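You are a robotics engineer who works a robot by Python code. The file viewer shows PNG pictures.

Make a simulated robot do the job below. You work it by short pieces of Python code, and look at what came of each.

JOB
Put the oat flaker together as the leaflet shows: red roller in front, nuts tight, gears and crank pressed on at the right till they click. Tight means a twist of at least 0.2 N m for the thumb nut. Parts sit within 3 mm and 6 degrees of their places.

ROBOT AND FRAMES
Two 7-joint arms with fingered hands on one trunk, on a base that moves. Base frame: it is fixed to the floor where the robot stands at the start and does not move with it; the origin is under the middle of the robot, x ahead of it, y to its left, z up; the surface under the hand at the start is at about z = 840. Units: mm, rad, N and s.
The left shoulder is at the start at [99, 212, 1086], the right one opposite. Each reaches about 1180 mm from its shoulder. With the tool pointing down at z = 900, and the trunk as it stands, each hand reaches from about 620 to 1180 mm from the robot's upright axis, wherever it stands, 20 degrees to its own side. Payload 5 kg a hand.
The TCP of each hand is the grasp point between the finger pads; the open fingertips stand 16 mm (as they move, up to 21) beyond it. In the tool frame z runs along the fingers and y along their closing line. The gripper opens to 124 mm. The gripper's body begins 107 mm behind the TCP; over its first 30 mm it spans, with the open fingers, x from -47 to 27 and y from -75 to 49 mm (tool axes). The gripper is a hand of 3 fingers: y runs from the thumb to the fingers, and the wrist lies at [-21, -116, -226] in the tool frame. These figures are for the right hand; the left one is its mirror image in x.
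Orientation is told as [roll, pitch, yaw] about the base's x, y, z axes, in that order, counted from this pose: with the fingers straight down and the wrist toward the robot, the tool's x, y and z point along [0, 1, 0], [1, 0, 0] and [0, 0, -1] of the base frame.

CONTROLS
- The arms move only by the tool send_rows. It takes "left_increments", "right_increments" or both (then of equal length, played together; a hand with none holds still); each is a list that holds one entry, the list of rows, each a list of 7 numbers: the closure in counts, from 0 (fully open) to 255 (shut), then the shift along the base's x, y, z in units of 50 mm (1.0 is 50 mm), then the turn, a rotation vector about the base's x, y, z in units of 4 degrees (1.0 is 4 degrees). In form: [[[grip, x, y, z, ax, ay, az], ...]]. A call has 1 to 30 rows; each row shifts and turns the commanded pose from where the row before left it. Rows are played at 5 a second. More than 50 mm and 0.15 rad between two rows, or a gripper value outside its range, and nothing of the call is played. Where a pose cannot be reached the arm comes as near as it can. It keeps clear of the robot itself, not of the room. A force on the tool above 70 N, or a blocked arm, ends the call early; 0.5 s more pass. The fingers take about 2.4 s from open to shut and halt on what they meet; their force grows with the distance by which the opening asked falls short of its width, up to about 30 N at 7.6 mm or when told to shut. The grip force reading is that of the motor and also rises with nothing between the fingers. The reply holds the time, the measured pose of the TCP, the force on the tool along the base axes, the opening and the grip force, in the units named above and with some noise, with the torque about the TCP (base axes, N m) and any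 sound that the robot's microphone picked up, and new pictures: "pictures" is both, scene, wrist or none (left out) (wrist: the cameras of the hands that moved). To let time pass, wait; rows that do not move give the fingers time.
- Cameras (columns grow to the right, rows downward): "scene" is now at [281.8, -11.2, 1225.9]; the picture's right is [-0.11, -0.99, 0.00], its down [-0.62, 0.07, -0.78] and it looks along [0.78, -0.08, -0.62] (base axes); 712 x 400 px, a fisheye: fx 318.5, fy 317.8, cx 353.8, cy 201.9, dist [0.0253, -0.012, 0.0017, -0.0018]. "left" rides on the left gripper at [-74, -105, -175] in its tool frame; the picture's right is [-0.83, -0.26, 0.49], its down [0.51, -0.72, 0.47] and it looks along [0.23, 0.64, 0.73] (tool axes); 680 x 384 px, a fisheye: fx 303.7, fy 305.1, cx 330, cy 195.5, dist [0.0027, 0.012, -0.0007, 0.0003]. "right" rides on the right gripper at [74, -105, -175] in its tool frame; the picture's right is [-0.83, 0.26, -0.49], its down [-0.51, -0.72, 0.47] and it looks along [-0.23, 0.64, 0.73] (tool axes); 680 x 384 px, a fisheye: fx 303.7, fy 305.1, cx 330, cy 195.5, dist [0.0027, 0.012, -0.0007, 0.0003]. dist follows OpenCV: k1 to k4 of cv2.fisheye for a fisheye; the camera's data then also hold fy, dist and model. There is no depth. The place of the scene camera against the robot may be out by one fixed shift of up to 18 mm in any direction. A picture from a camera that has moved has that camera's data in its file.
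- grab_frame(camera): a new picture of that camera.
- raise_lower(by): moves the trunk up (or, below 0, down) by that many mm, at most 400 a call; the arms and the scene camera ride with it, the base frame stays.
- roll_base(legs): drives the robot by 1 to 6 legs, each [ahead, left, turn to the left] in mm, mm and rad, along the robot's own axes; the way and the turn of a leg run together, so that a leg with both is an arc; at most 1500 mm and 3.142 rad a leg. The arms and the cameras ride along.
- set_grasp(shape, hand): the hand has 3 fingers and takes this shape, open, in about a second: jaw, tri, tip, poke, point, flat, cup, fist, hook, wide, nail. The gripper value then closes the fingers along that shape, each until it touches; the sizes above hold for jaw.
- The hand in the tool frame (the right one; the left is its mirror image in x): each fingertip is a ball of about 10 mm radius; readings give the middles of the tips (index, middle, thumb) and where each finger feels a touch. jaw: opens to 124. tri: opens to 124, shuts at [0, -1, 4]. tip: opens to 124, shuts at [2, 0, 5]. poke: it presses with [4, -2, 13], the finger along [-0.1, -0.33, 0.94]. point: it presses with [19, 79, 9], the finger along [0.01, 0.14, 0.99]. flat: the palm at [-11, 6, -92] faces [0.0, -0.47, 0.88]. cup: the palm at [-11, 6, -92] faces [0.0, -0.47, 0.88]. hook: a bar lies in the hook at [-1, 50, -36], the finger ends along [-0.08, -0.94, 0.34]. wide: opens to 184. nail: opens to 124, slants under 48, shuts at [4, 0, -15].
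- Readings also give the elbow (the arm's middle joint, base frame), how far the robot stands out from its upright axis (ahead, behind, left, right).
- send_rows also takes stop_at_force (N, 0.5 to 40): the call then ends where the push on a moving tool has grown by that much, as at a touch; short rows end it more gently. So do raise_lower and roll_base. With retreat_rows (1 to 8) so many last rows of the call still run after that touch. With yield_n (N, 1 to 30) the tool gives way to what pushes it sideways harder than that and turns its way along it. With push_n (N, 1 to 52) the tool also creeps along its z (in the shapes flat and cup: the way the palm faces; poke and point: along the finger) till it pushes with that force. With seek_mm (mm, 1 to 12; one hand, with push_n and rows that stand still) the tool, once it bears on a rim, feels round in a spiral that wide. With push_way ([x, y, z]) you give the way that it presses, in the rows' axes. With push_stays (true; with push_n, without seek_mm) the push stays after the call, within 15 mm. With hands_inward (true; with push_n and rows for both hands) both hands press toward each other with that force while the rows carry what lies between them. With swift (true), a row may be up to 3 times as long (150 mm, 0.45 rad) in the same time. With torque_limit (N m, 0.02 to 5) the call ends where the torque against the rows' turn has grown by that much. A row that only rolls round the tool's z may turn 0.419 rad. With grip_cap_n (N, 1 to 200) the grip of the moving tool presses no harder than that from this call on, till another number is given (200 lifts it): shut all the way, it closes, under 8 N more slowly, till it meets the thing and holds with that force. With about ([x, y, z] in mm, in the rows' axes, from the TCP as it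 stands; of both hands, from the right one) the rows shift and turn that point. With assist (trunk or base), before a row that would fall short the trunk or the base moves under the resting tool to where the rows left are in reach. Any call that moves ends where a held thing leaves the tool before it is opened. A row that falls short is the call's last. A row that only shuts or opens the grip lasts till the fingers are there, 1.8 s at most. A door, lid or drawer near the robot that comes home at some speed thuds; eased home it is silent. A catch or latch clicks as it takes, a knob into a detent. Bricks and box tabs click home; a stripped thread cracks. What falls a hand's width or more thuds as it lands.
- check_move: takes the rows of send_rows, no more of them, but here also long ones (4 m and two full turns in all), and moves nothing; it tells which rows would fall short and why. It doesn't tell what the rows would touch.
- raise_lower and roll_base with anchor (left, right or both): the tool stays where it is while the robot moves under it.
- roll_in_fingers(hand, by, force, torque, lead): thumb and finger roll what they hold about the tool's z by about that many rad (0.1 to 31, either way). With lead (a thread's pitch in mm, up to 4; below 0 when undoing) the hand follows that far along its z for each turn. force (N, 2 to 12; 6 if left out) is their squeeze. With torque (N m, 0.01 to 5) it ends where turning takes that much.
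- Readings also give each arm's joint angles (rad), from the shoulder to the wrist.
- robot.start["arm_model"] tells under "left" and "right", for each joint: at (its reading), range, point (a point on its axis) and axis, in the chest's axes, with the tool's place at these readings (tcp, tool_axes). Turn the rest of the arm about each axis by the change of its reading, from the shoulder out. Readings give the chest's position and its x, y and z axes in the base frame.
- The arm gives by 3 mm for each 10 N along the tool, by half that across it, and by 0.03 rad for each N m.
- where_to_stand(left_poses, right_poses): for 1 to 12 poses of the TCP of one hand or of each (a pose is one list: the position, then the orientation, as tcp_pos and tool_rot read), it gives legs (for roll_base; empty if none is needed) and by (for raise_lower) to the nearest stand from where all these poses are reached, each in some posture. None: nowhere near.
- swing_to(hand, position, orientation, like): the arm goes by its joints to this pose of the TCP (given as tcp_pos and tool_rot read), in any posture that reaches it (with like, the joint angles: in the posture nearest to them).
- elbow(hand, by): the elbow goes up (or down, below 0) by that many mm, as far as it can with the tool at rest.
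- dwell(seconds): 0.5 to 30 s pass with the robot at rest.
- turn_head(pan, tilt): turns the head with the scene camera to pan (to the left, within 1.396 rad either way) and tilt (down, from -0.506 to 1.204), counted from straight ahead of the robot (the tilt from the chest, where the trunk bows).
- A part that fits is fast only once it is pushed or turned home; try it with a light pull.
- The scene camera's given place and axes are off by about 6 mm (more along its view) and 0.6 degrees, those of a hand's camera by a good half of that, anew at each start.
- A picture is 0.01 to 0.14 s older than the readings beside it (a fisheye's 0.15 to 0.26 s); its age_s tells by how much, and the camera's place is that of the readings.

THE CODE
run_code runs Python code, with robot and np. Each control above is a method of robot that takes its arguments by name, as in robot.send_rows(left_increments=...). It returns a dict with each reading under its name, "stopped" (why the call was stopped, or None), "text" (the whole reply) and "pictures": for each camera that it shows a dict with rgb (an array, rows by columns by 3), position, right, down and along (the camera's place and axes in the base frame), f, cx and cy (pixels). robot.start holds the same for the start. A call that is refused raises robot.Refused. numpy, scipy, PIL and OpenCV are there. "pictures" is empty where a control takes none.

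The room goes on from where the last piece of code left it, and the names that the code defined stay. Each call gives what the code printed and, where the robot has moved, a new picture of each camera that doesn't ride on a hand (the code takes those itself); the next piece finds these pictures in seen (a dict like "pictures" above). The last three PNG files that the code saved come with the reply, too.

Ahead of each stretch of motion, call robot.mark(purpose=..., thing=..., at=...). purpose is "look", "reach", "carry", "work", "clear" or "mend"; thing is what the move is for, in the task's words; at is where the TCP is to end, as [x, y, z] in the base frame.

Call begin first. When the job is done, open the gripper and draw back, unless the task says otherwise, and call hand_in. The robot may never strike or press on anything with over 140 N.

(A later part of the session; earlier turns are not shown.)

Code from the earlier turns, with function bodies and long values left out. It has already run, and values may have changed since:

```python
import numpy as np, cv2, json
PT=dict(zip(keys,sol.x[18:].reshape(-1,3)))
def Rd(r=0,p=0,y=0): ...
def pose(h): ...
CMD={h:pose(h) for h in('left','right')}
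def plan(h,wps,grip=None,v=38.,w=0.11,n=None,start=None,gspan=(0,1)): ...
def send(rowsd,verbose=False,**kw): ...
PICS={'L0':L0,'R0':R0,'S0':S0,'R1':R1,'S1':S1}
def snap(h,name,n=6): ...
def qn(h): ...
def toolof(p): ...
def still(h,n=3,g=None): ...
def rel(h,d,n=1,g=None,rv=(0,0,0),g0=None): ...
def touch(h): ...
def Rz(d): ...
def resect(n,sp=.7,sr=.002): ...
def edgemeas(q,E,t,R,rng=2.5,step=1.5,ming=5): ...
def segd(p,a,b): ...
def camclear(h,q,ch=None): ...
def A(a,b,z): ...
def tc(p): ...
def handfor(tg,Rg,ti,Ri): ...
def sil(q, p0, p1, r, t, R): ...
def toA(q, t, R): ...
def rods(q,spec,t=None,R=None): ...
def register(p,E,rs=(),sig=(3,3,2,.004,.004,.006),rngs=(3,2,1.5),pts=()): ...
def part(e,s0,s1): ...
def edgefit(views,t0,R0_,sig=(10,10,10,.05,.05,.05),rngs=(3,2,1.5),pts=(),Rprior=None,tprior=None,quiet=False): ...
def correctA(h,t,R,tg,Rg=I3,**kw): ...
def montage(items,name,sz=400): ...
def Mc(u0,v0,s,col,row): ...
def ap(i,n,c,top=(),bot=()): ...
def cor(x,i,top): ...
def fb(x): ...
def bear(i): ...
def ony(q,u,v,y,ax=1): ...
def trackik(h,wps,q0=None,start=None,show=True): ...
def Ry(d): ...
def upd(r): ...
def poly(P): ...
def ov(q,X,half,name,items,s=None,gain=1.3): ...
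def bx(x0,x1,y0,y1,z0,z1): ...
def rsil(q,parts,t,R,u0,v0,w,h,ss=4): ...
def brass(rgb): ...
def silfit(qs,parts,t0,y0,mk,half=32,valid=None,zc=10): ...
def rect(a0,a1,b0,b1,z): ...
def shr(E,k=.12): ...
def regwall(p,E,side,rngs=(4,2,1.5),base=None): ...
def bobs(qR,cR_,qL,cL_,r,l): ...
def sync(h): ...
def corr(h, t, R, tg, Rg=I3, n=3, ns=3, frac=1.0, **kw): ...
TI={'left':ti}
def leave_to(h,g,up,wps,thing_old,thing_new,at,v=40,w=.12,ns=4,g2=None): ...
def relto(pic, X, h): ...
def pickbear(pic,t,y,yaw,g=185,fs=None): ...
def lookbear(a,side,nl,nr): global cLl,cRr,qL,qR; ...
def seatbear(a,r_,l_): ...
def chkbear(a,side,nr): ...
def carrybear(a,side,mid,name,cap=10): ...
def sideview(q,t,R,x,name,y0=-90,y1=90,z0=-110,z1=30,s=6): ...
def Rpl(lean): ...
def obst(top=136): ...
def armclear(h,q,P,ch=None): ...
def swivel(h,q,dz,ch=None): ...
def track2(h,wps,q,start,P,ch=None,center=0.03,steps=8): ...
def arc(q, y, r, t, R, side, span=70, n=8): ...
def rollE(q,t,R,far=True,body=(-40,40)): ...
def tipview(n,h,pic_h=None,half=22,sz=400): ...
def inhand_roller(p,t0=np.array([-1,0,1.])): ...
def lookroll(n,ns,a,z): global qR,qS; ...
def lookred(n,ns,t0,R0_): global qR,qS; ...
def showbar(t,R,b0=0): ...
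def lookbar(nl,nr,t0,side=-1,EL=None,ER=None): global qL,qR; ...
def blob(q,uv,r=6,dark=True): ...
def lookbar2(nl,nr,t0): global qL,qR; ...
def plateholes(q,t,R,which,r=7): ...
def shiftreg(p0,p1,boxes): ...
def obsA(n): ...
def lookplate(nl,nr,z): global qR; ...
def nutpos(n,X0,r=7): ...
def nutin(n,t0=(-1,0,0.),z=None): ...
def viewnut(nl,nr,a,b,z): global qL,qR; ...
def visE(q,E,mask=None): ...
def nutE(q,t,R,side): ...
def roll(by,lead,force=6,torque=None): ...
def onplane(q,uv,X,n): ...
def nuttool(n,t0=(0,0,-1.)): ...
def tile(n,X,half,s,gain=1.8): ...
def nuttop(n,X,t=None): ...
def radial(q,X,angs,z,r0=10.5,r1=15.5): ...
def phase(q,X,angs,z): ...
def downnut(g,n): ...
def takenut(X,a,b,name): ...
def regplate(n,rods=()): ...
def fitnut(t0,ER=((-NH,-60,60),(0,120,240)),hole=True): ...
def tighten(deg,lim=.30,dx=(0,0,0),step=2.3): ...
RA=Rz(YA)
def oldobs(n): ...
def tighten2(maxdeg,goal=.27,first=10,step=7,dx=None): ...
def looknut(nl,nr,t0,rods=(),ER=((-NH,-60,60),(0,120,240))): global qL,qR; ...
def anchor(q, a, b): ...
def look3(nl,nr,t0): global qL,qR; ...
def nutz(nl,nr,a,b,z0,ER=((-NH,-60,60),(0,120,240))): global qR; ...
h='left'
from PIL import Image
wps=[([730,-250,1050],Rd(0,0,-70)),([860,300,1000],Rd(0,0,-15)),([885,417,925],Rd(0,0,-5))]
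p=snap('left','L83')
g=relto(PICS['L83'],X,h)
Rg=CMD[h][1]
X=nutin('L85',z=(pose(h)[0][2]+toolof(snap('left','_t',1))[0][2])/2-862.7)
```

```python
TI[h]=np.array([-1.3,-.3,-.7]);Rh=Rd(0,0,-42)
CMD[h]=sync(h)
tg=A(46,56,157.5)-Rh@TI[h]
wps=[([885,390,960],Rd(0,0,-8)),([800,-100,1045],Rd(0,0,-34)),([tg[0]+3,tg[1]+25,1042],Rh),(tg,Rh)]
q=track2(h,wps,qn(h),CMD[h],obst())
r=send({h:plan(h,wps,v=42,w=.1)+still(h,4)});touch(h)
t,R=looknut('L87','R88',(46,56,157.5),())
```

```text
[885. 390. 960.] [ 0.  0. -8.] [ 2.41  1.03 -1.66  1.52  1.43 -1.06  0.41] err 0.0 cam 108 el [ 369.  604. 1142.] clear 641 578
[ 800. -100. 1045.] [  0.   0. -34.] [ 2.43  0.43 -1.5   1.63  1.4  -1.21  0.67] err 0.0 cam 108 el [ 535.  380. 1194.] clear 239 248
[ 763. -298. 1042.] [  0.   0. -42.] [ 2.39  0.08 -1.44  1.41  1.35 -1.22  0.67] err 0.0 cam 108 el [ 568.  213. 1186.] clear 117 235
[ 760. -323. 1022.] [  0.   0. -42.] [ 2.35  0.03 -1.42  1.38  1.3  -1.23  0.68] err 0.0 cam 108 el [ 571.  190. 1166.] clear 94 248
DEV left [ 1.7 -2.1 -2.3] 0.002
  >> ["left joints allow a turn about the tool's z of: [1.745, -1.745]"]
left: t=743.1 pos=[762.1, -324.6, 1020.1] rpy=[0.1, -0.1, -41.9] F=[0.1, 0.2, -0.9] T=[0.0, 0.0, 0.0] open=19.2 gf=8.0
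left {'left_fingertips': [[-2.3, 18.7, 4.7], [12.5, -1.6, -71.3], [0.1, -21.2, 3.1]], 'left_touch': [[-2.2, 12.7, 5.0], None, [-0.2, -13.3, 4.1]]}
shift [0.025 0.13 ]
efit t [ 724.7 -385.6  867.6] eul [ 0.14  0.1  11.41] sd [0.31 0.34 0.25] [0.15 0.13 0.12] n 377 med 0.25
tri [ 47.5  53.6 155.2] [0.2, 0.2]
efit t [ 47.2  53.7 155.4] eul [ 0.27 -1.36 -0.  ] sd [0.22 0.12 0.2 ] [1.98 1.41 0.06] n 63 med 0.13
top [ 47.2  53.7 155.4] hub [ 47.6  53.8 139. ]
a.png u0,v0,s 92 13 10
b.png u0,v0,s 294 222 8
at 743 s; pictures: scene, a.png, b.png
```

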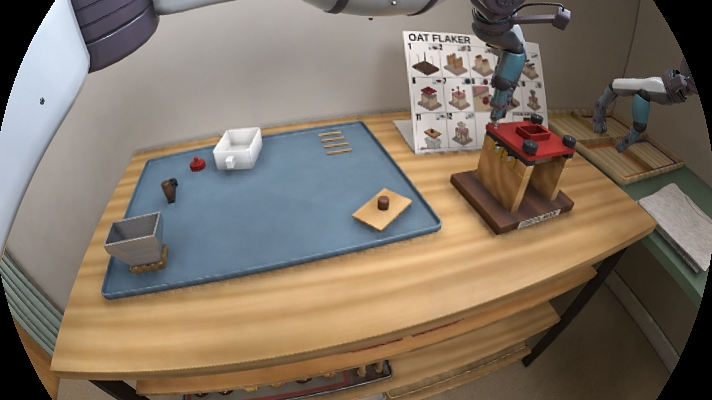

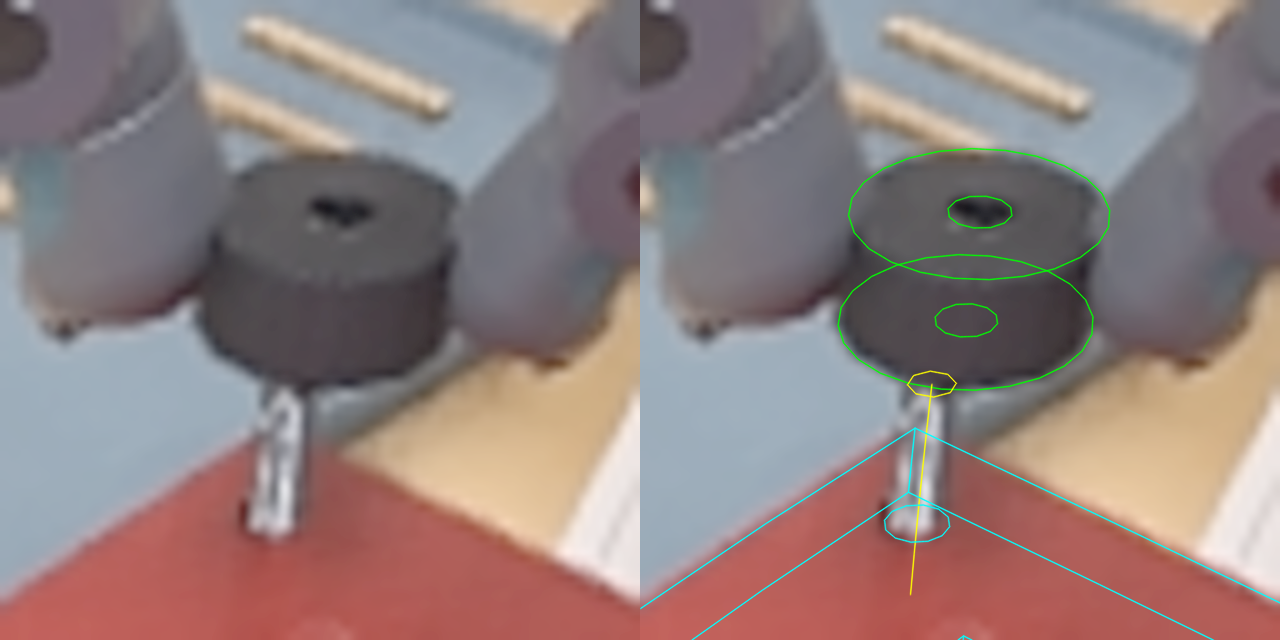

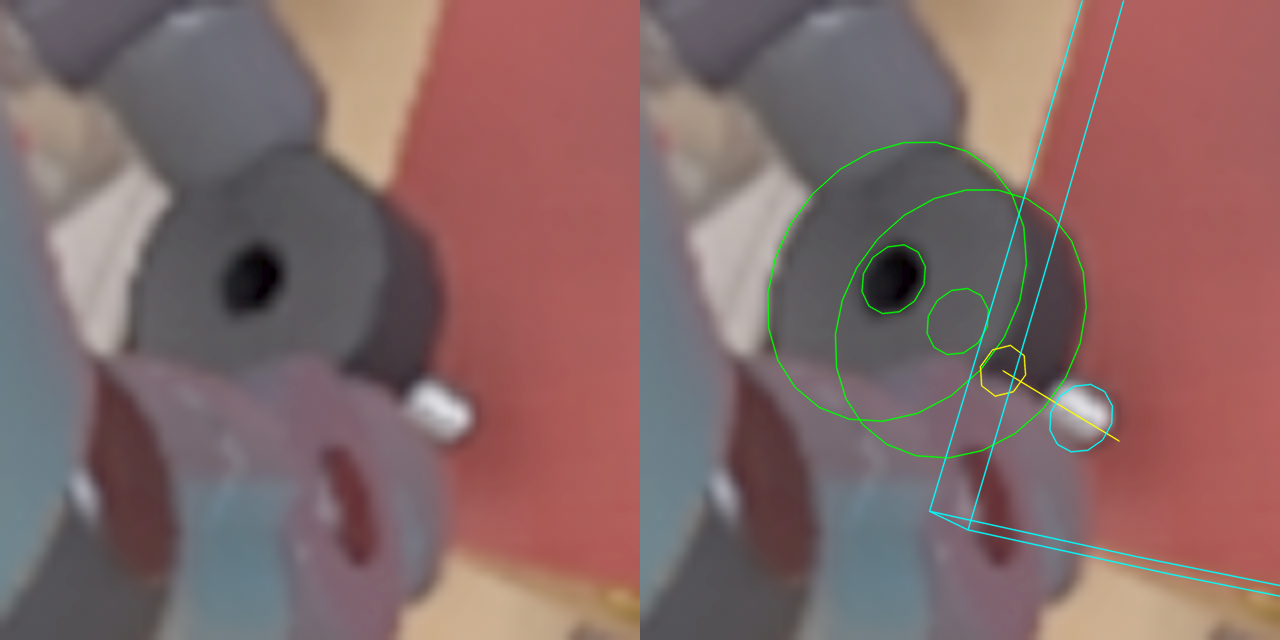

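```python
d=RA@(np.array([-1.35,2.25,0])*.8+[0,0,-1.0])
r=send({h:rel(h,d,2)+still(h,3)})
t,R=looknut('L88','R89',(46,56,154.3),())
```

```text
>> ["left joints allow a turn about the tool's z of: [1.745, -1.745]"]
left: t=744.2 pos=[759.4, -322.2, 1021.5] rpy=[0.2, -0.1, -41.8] F=[0.2, 0.2, -0.8] T=[0.02, -0.04, -0.02] open=19.2 gf=8.1
shift [-0.02   0.105]
efit t [ 725.  -385.5  867. ] eul [ 0.19  0.05 11.25] sd [0.31 0.33 0.26] [0.14 0.13 0.13] n 372 med 0.21
tri [ 45.8  56.7 155.7] [0.0, 0.0]
efit t [ 45.8  56.7 155.6] eul [-0.34 -1.2   0.  ] sd [0.17 0.1  0.19] [1.93 1.42 0.06] n 63 med 0.13
top [ 45.8  56.7 155.6] hub [ 46.1  56.6 139.2]
a.png u0,v0,s 89 12 10
b.png u0,v0,s 294 222 8
at 744 s; pictures: scene, a.png, b.png
```

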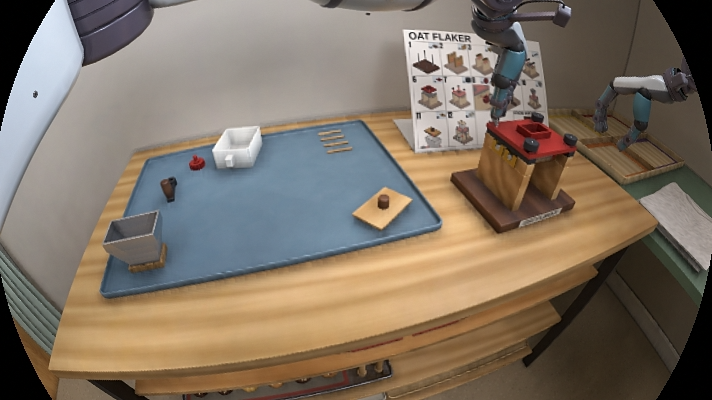

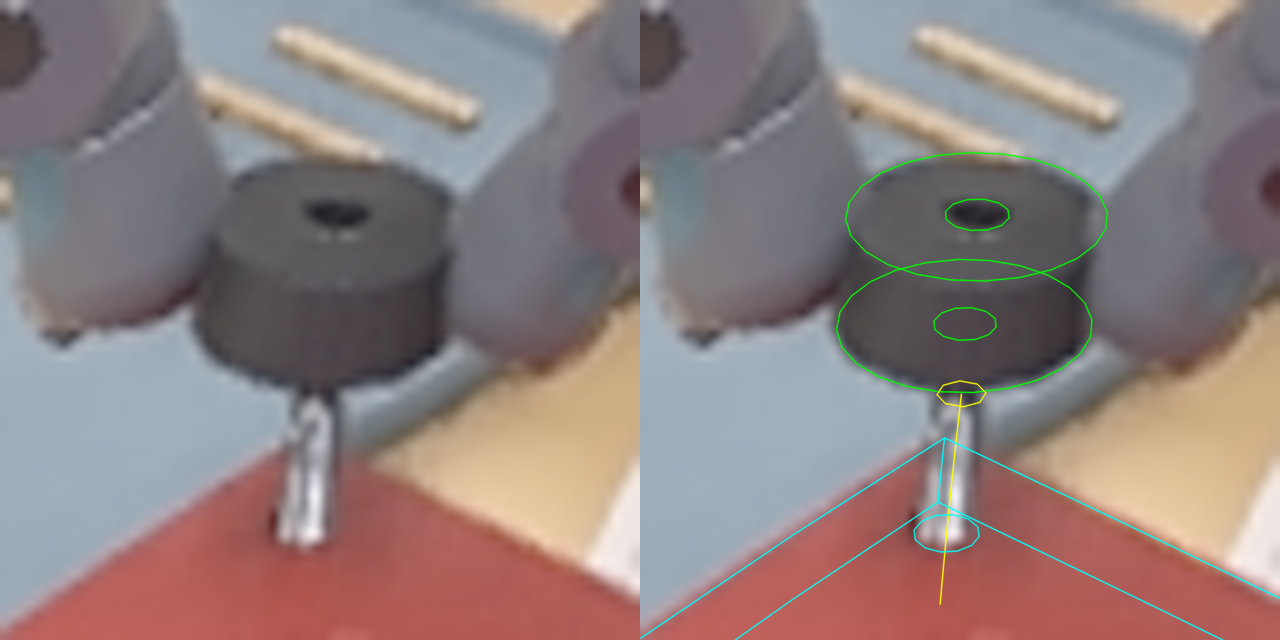

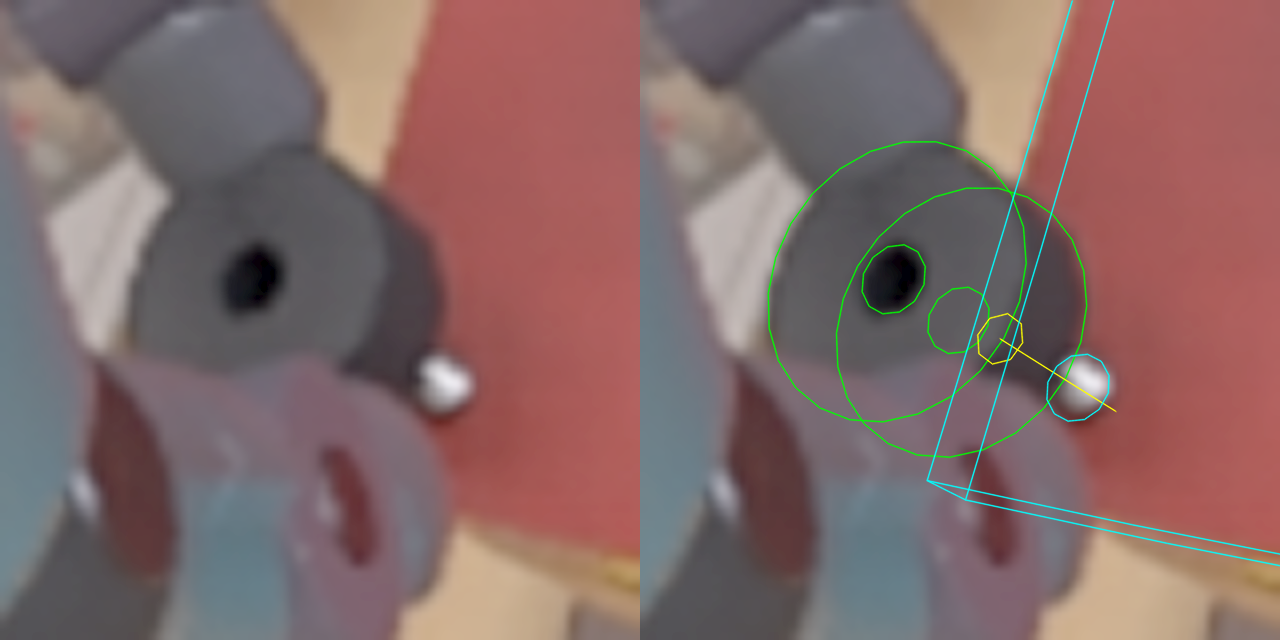

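```python
CMD[h]=sync(h)
r=send({h:rel(h,RA@np.array([0,-.3,-17.5]),12)+still(h,2)},stop_at_force=3);touch(h)
t,R=looknut('L89','R90',(46,56,141),())
```

```text
>> ["left joints allow a turn about the tool's z of: [1.745, -1.745]", "stopped in row 5 (left hand): the force on the tool changed by as much as was asked; the commanded pose now lies on the row's line, as far along as the tool got"]
STOPPED stopped in row 5 (left hand): the force on the tool changed by as much as was asked; the commanded pose now lies on the row's line, as far along as the tool got
left: t=745.8 pos=[757.4, -321.9, 1018.2] rpy=[0.1, -0.1, -41.8] F=[-0.4, -0.1, 0.8] T=[-0.02, -0.02, 0.03] open=19.2 gf=7.9
left {'left_fingertips': [[-2.3, 18.7, 4.7], [12.5, -1.6, -71.3], [0.1, -21.2, 3.1]], 'left_touch': [[-1.7, 11.7, 4.4], None, [-0.2, -13.1, 3.2]]}
shift [0.065 0.035]
efit t [ 723.9 -386.   867.3] eul [ 0.14  0.08 11.23] sd [0.31 0.32 0.25] [0.14 0.13 0.13] n 373 med 0.23
tri [ 55.4  53.6 136.7] [0.0, 0.0]
efit t [ 55.4  53.6 136.7] eul [-2.33  2.57 -0.05] sd [0.21 0.12 0.23] [3.45 3.84 0.06] n 35 med 0.13
top [ 55.4  53.6 136.7] hub [ 54.7  53.  120.4]
a.png u0,v0,s 95 26 10
b.png u0,v0,s 293 221 8
at 746 s; pictures: scene, a.png, b.png
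```

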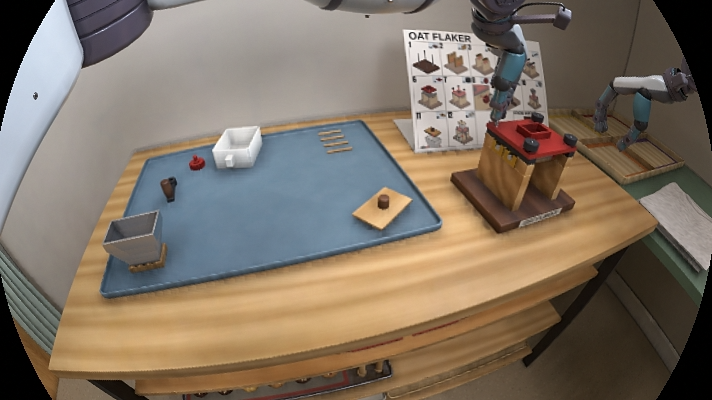

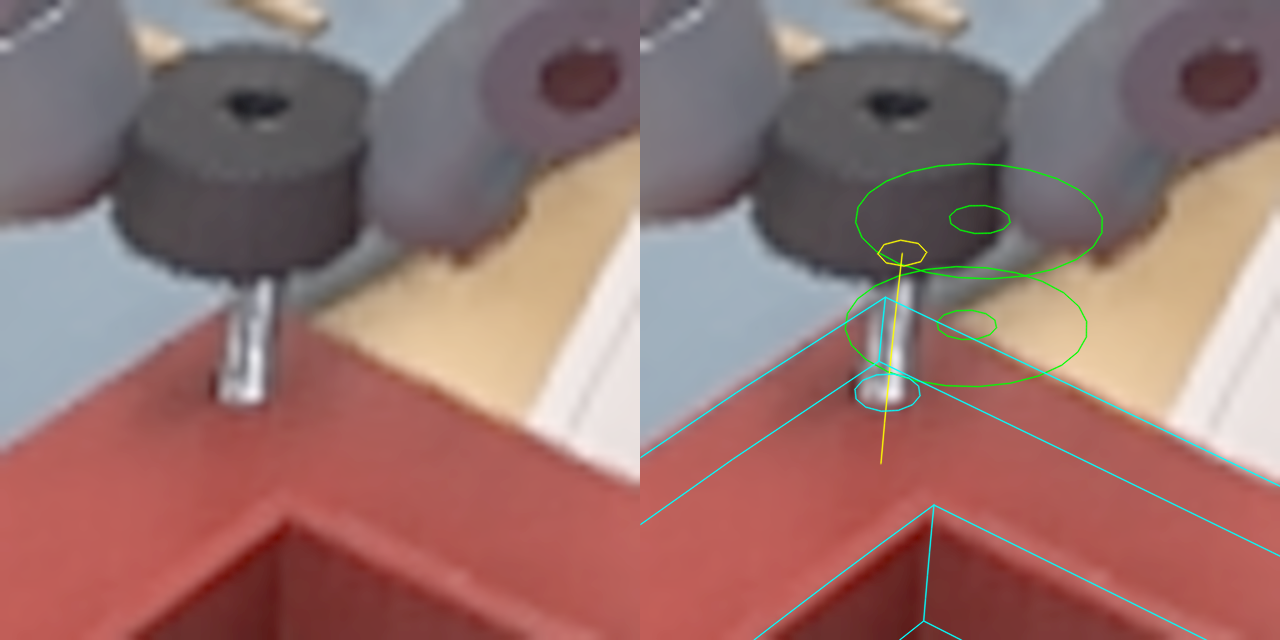

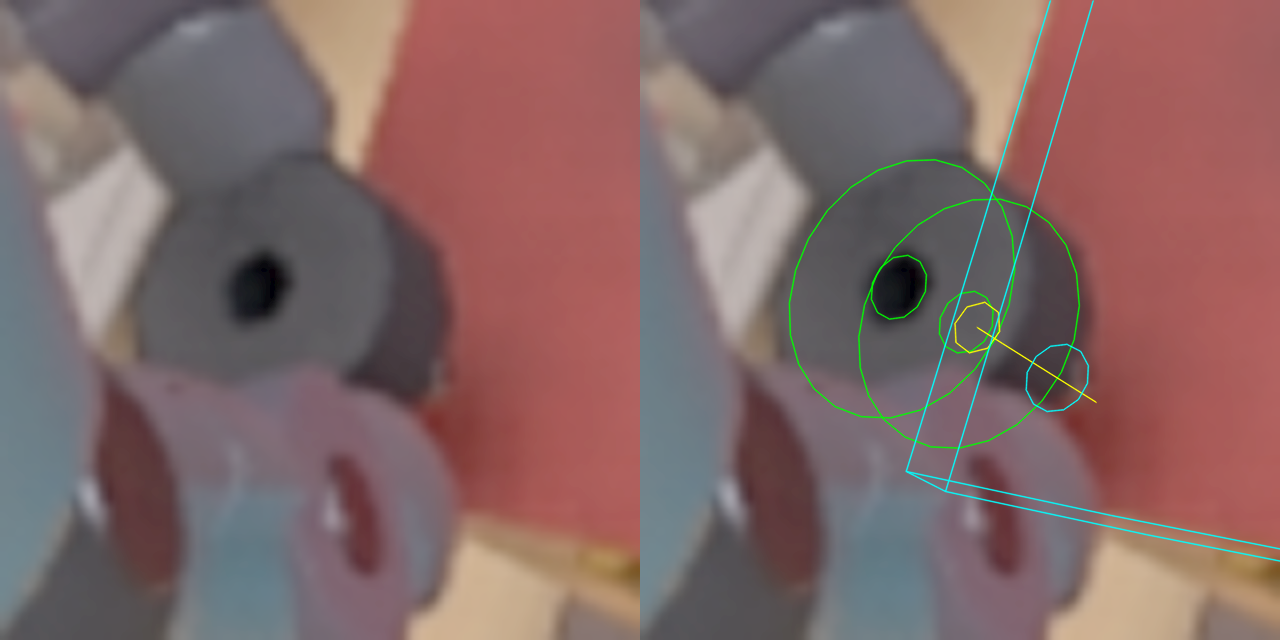

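```python
t,R=fitnut((44,57,152.5))
```

```text
tri [ 43.9  57.5 152.8] [0.1, 0.1]
efit t [ 43.9  57.4 152.7] eul [-0.13 -1.04  0.  ] sd [0.2  0.11 0.19] [2.22 1.96 0.06] n 62 med 0.22
top [ 43.9  57.4 152.7] hub [ 44.2  57.4 136.3]
a.png u0,v0,s 87 15 10
b.png u0,v0,s 293 222 8
at 746 s; pictures: a.png, b.png
```

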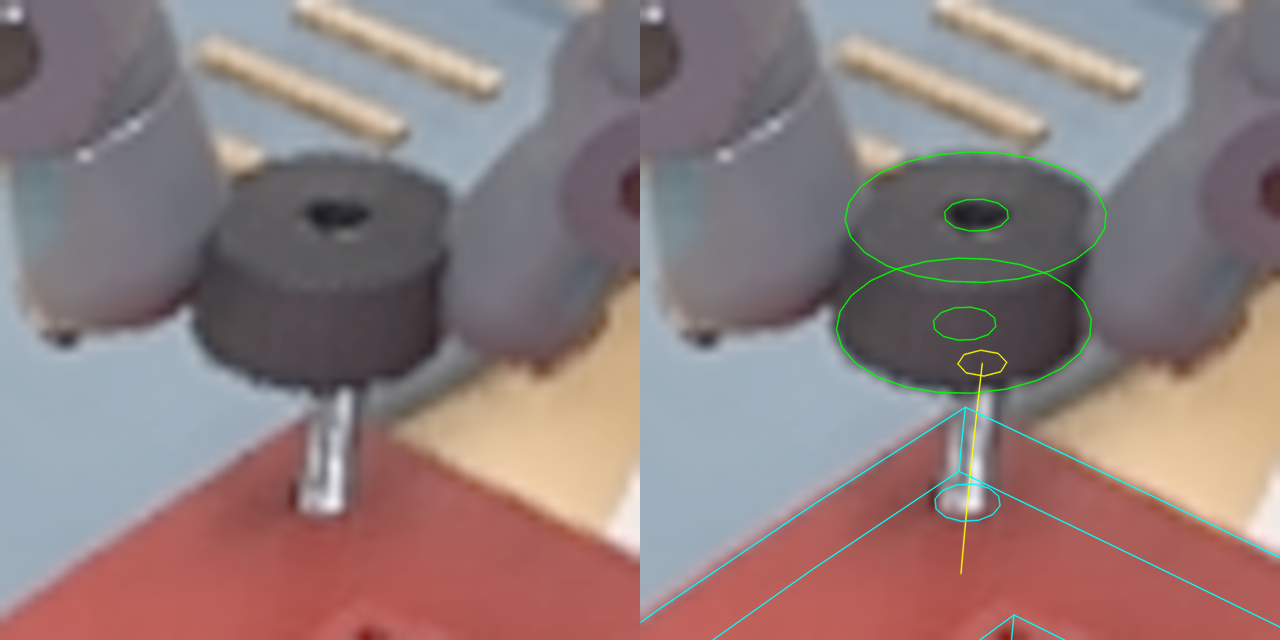

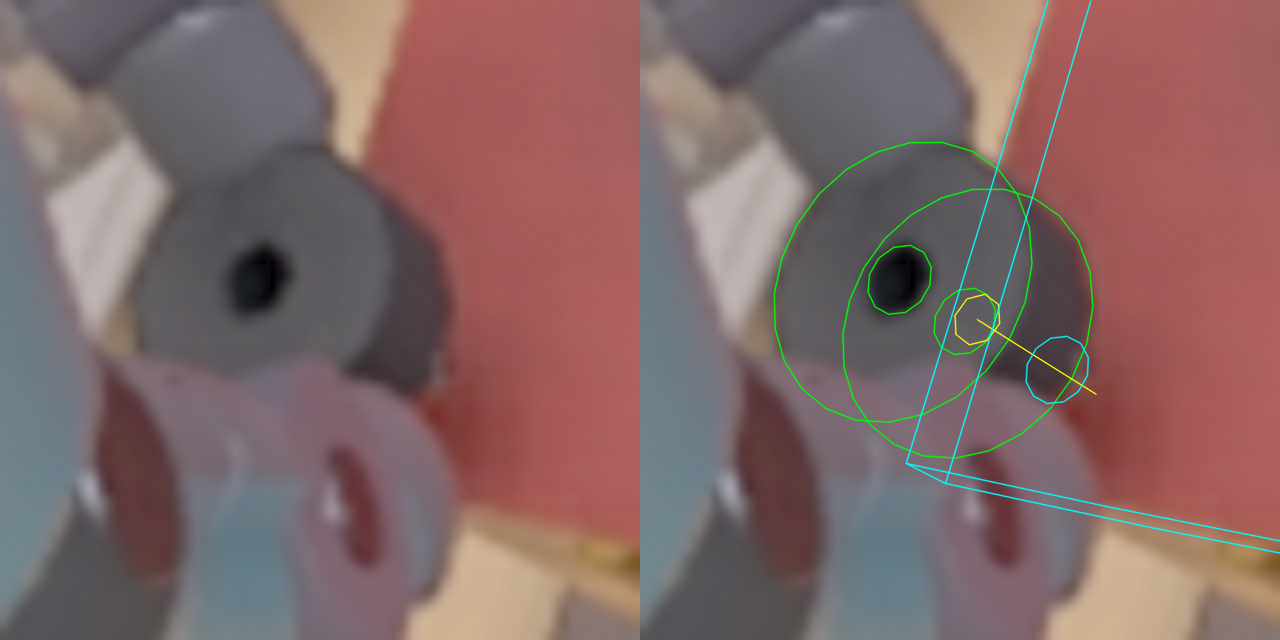

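```python
r=send({h:rel(h,RA@np.array([1.7,-1.25,0.0]),2)+still(h,2)})
t,R=looknut('L90','R91',(46,56,152.5),())
hub=t+R@[0,0,-16.4]
if np.hypot(hub[0]-46,hub[1]-56)<1.0:
    z0=t[2];p0=pose(h)[0]
    r=send({h:rel(h,RA@np.array([0,0,-14.5]),10)+still(h,2)},stop_at_force=3);touch(h)
    t,R=looknut('L91','R92',(46,56,z0+pose(h)[0][2]-p0[2]),())
```

```text
>> ["left joints allow a turn about the tool's z of: [1.745, -1.745]"]
left: t=746.6 pos=[760.0, -323.3, 1019.0] rpy=[0.1, -0.1, -41.8] F=[-0.5, -0.2, -0.6] T=[-0.02, -0.02, 0.0] open=19.2 gf=7.9
shift [ 0.035 -0.045]
efit t [ 724.7 -388.2  868.6] eul [ 0.17  0.07 11.3 ] sd [0.31 0.33 0.25] [0.14 0.13 0.12] n 374 med 0.23
tri [ 46.   55.3 151.7] [0.1, 0.1]
efit t [ 46.   55.3 151.6] eul [-0.73 -1.93  0.01] sd [0.19 0.12 0.22] [2.13 1.73 0.06] n 60 med 0.26
top [ 46.   55.3 151.6] hub [ 46.5  55.1 135.2]
a.png u0,v0,s 90 16 10
b.png u0,v0,s 293 222 8
at 747 s; pictures: scene, a.png, b.png
```

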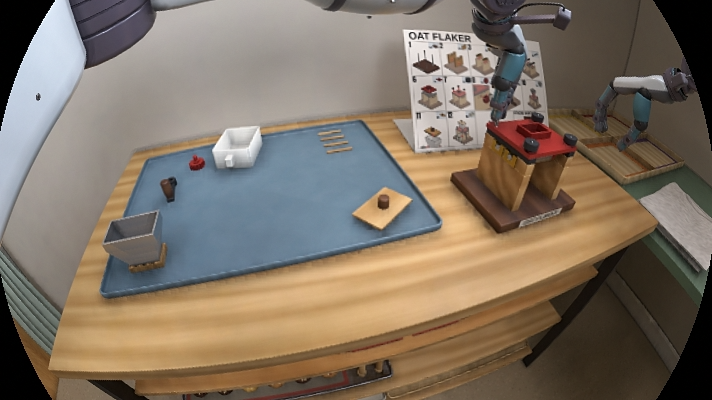

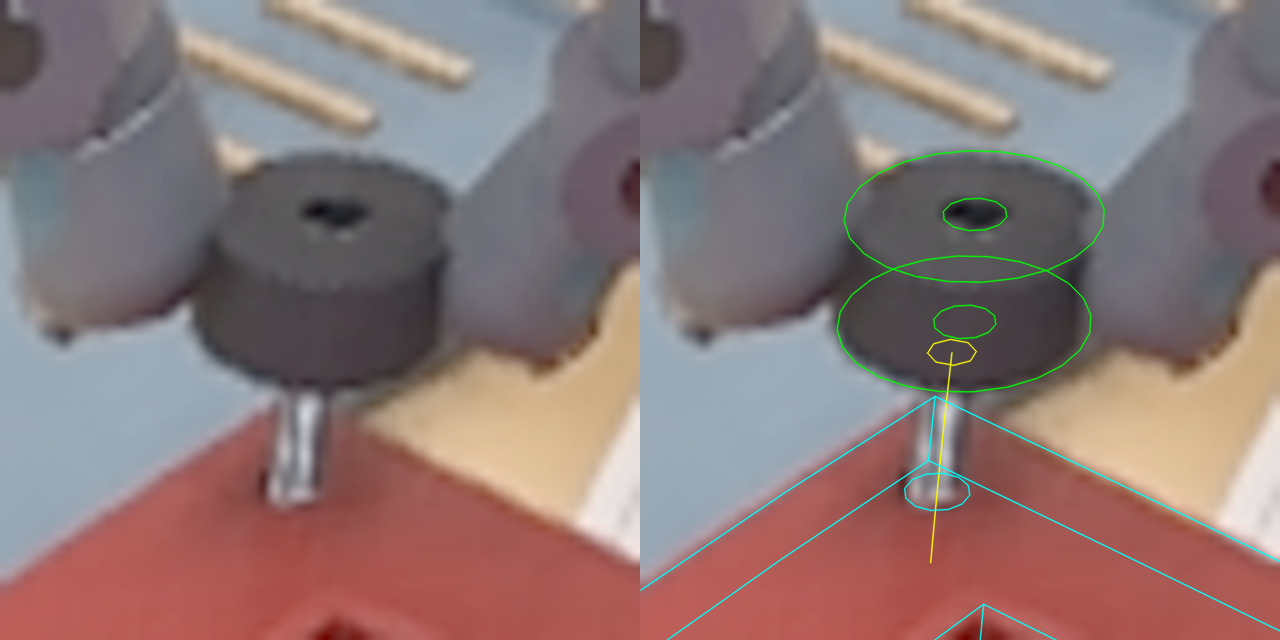

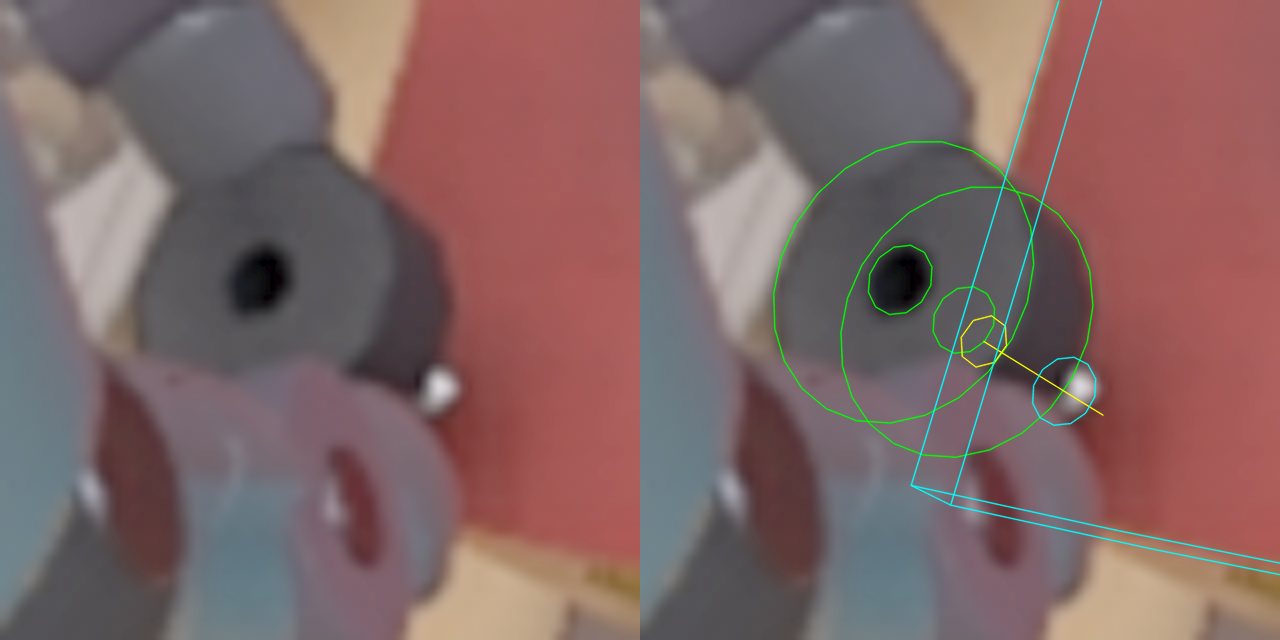

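```python
z0=t[2];p0=pose(h)[0]
r=send({h:rel(h,RA@np.array([0,.3,-14]),10)+still(h,2)},stop_at_force=3);touch(h)
t,R=looknut('L91','R92',(46,56,z0+pose(h)[0][2]-p0[2]),())
```

```text
>> ["left joints allow a turn about the tool's z of: [1.745, -1.745]", "stopped in row 11 (left hand): the force on the tool changed by as much as was asked; the commanded pose now lies on the row's line, as far along as the tool got"]
STOPPED stopped in row 11 (left hand): the force on the tool changed by as much as was asked; the commanded pose now lies on the row's line, as far along as the tool got
left: t=749.3 pos=[759.8, -322.3, 1004.9] rpy=[0.1, -0.1, -41.8] F=[0.0, 0.3, 0.7] T=[0.02, -0.03, 0.05] open=19.0 gf=7.9
left {'left_fingertips': [[-2.3, 18.7, 4.7], [12.5, -1.6, -71.3], [-0.5, -22.0, 3.8]], 'left_touch': [[-2.0, 11.9, 5.4], None, [0.2, -12.1, 4.6]]}
shift [0.095 0.085]
efit t [ 724.3 -385.   868.4] eul [ 0.14  0.06 11.36] sd [0.3  0.31 0.23] [0.14 0.13 0.12] n 377 med 0.23
tri [ 45.2  55.6 140.9] [0.0, 0.0]
efit t [ 45.2  55.6 140.9] eul [-0.53 -0.5   0.  ] sd [0.18 0.11 0.21] [1.93 1.47 0.06] n 63 med 0.13
top [ 45.2  55.6 140.9] hub [ 45.4  55.4 124.5]
a.png u0,v0,s 88 25 10
b.png u0,v0,s 293 222 8
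at 749 s; pictures: scene, a.png, b.png
```

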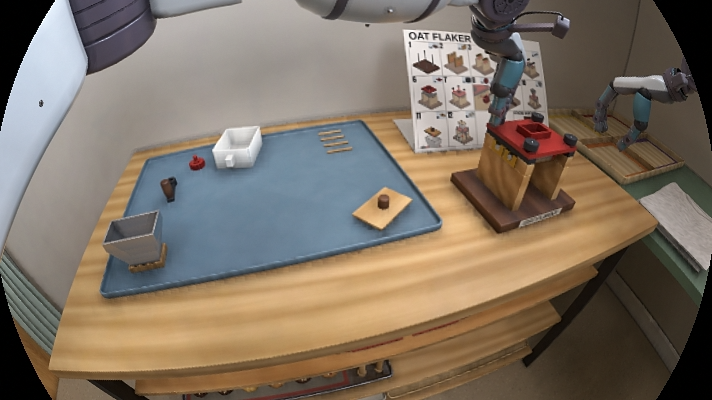

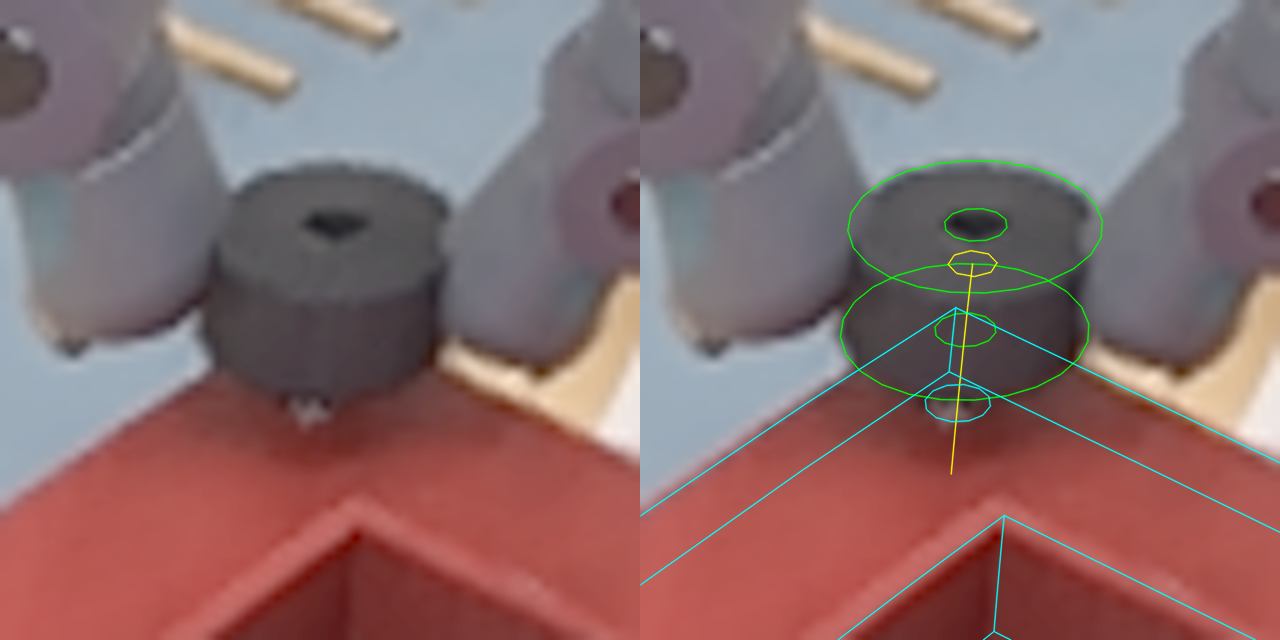

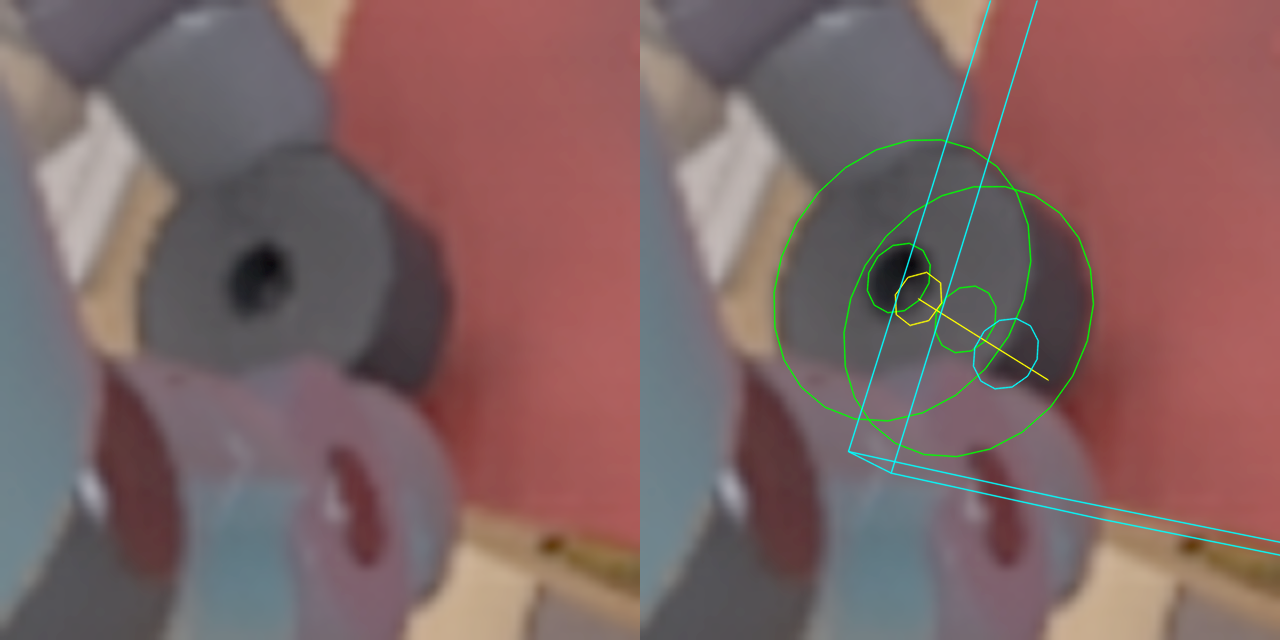

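```python
robot.mark(purpose='work',thing='fourth thumb nut',at=A(46,56,136).round().tolist())
r=roll(17.5,1.2,6)
z=nutz('L92','R93',45.3,55.6,137)
```

```text
['t: 804.7', 'fingers rolled: 17.453', 'strokes: 28'] None
left: t=804.7 pos=[760.1, -323.3, 1002.4] rpy=[0.1, -0.1, -41.8] F=[-0.2, -1.0, 0.2] T=[0.0, -0.01, 0.01] open=28.6 gf=0.0
left {'left_fingertips': [[-4.1, 23.1, 5.9], [11.5, -2.9, -62.5], [2.4, -26.8, 2.8]]}
efit t [ 45.3  55.6 137.1] eul [ 0. -0. -0.] sd [0.29 0.29 0.38] [0.06 0.06 0.06] n 29 med 0.2
nut top [ 45.29  55.59 137.12]
a.png u0,v0,s 88 25 10
efit t [-0.9 -0.4 -1.4] eul [180.  -0.   0.] sd [0.56 0.78 1.08] [0.06 0.06 0.06] n 40 med 0.24
b.png u0,v0,s 285 217 8
at 805 s; pictures: scene, a.png, b.png
```

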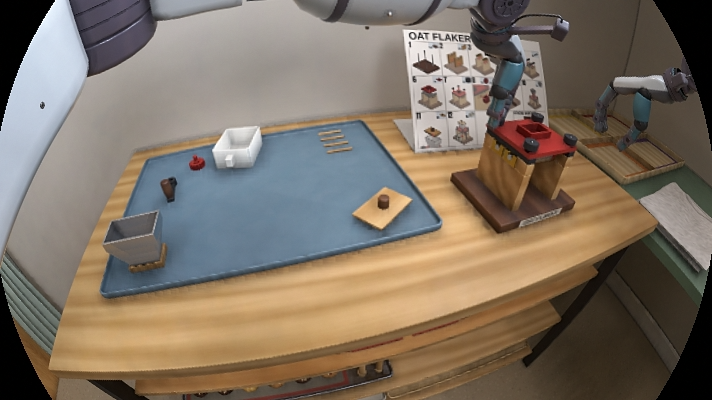

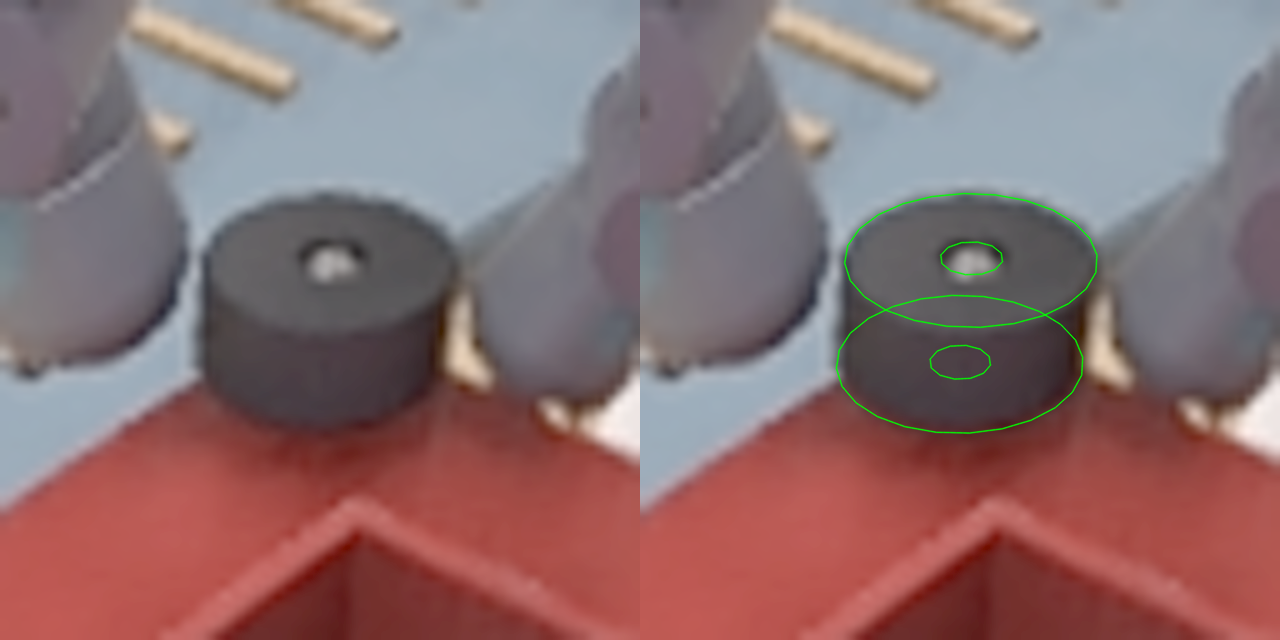

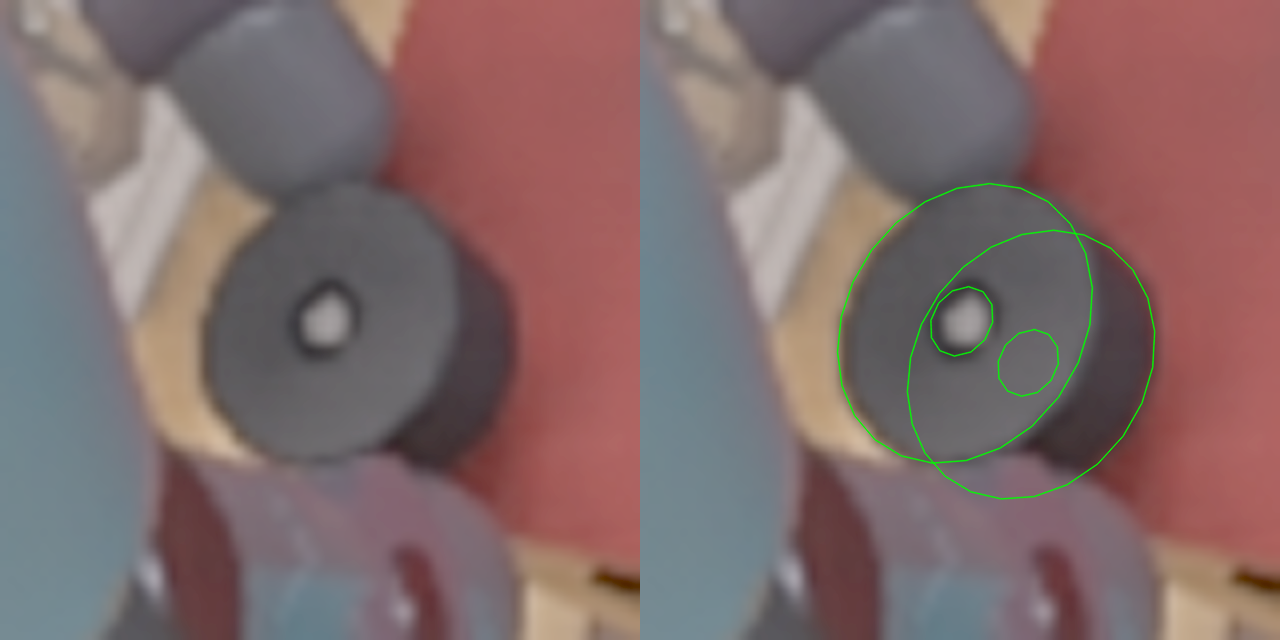

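```python
r=roll(2.6,1.0,6)
z=nutz('L93','R94',45.3,55.6,136.6)
```

```text
['t: 817.5', 'fingers rolled: 2.566', 'strokes: 5'] None
left: t=817.5 pos=[760.2, -323.3, 1001.5] rpy=[0.1, -0.1, -41.8] F=[-0.2, 0.0, 1.1] T=[0.02, -0.02, -0.02] open=29.7 gf=0.0
left {'left_fingertips': [[-4.6, 23.5, 5.6], [12.5, -4.3, -60.8], [2.1, -26.5, 4.1]]}
efit t [ 45.3  55.6 136.5] eul [ 0. -0. -0.] sd [0.29 0.29 0.37] [0.06 0.06 0.06] n 29 med 0.19
nut top [ 45.29  55.59 136.51]
a.png u0,v0,s 88 26 10
efit t [-1.  -0.3 -1.4] eul [180.  -0.  -0.] sd [0.54 0.78 1.07] [0.06 0.06 0.06] n 44 med 0.26
b.png u0,v0,s 285 217 8
at 818 s; pictures: scene, a.png, b.png
```

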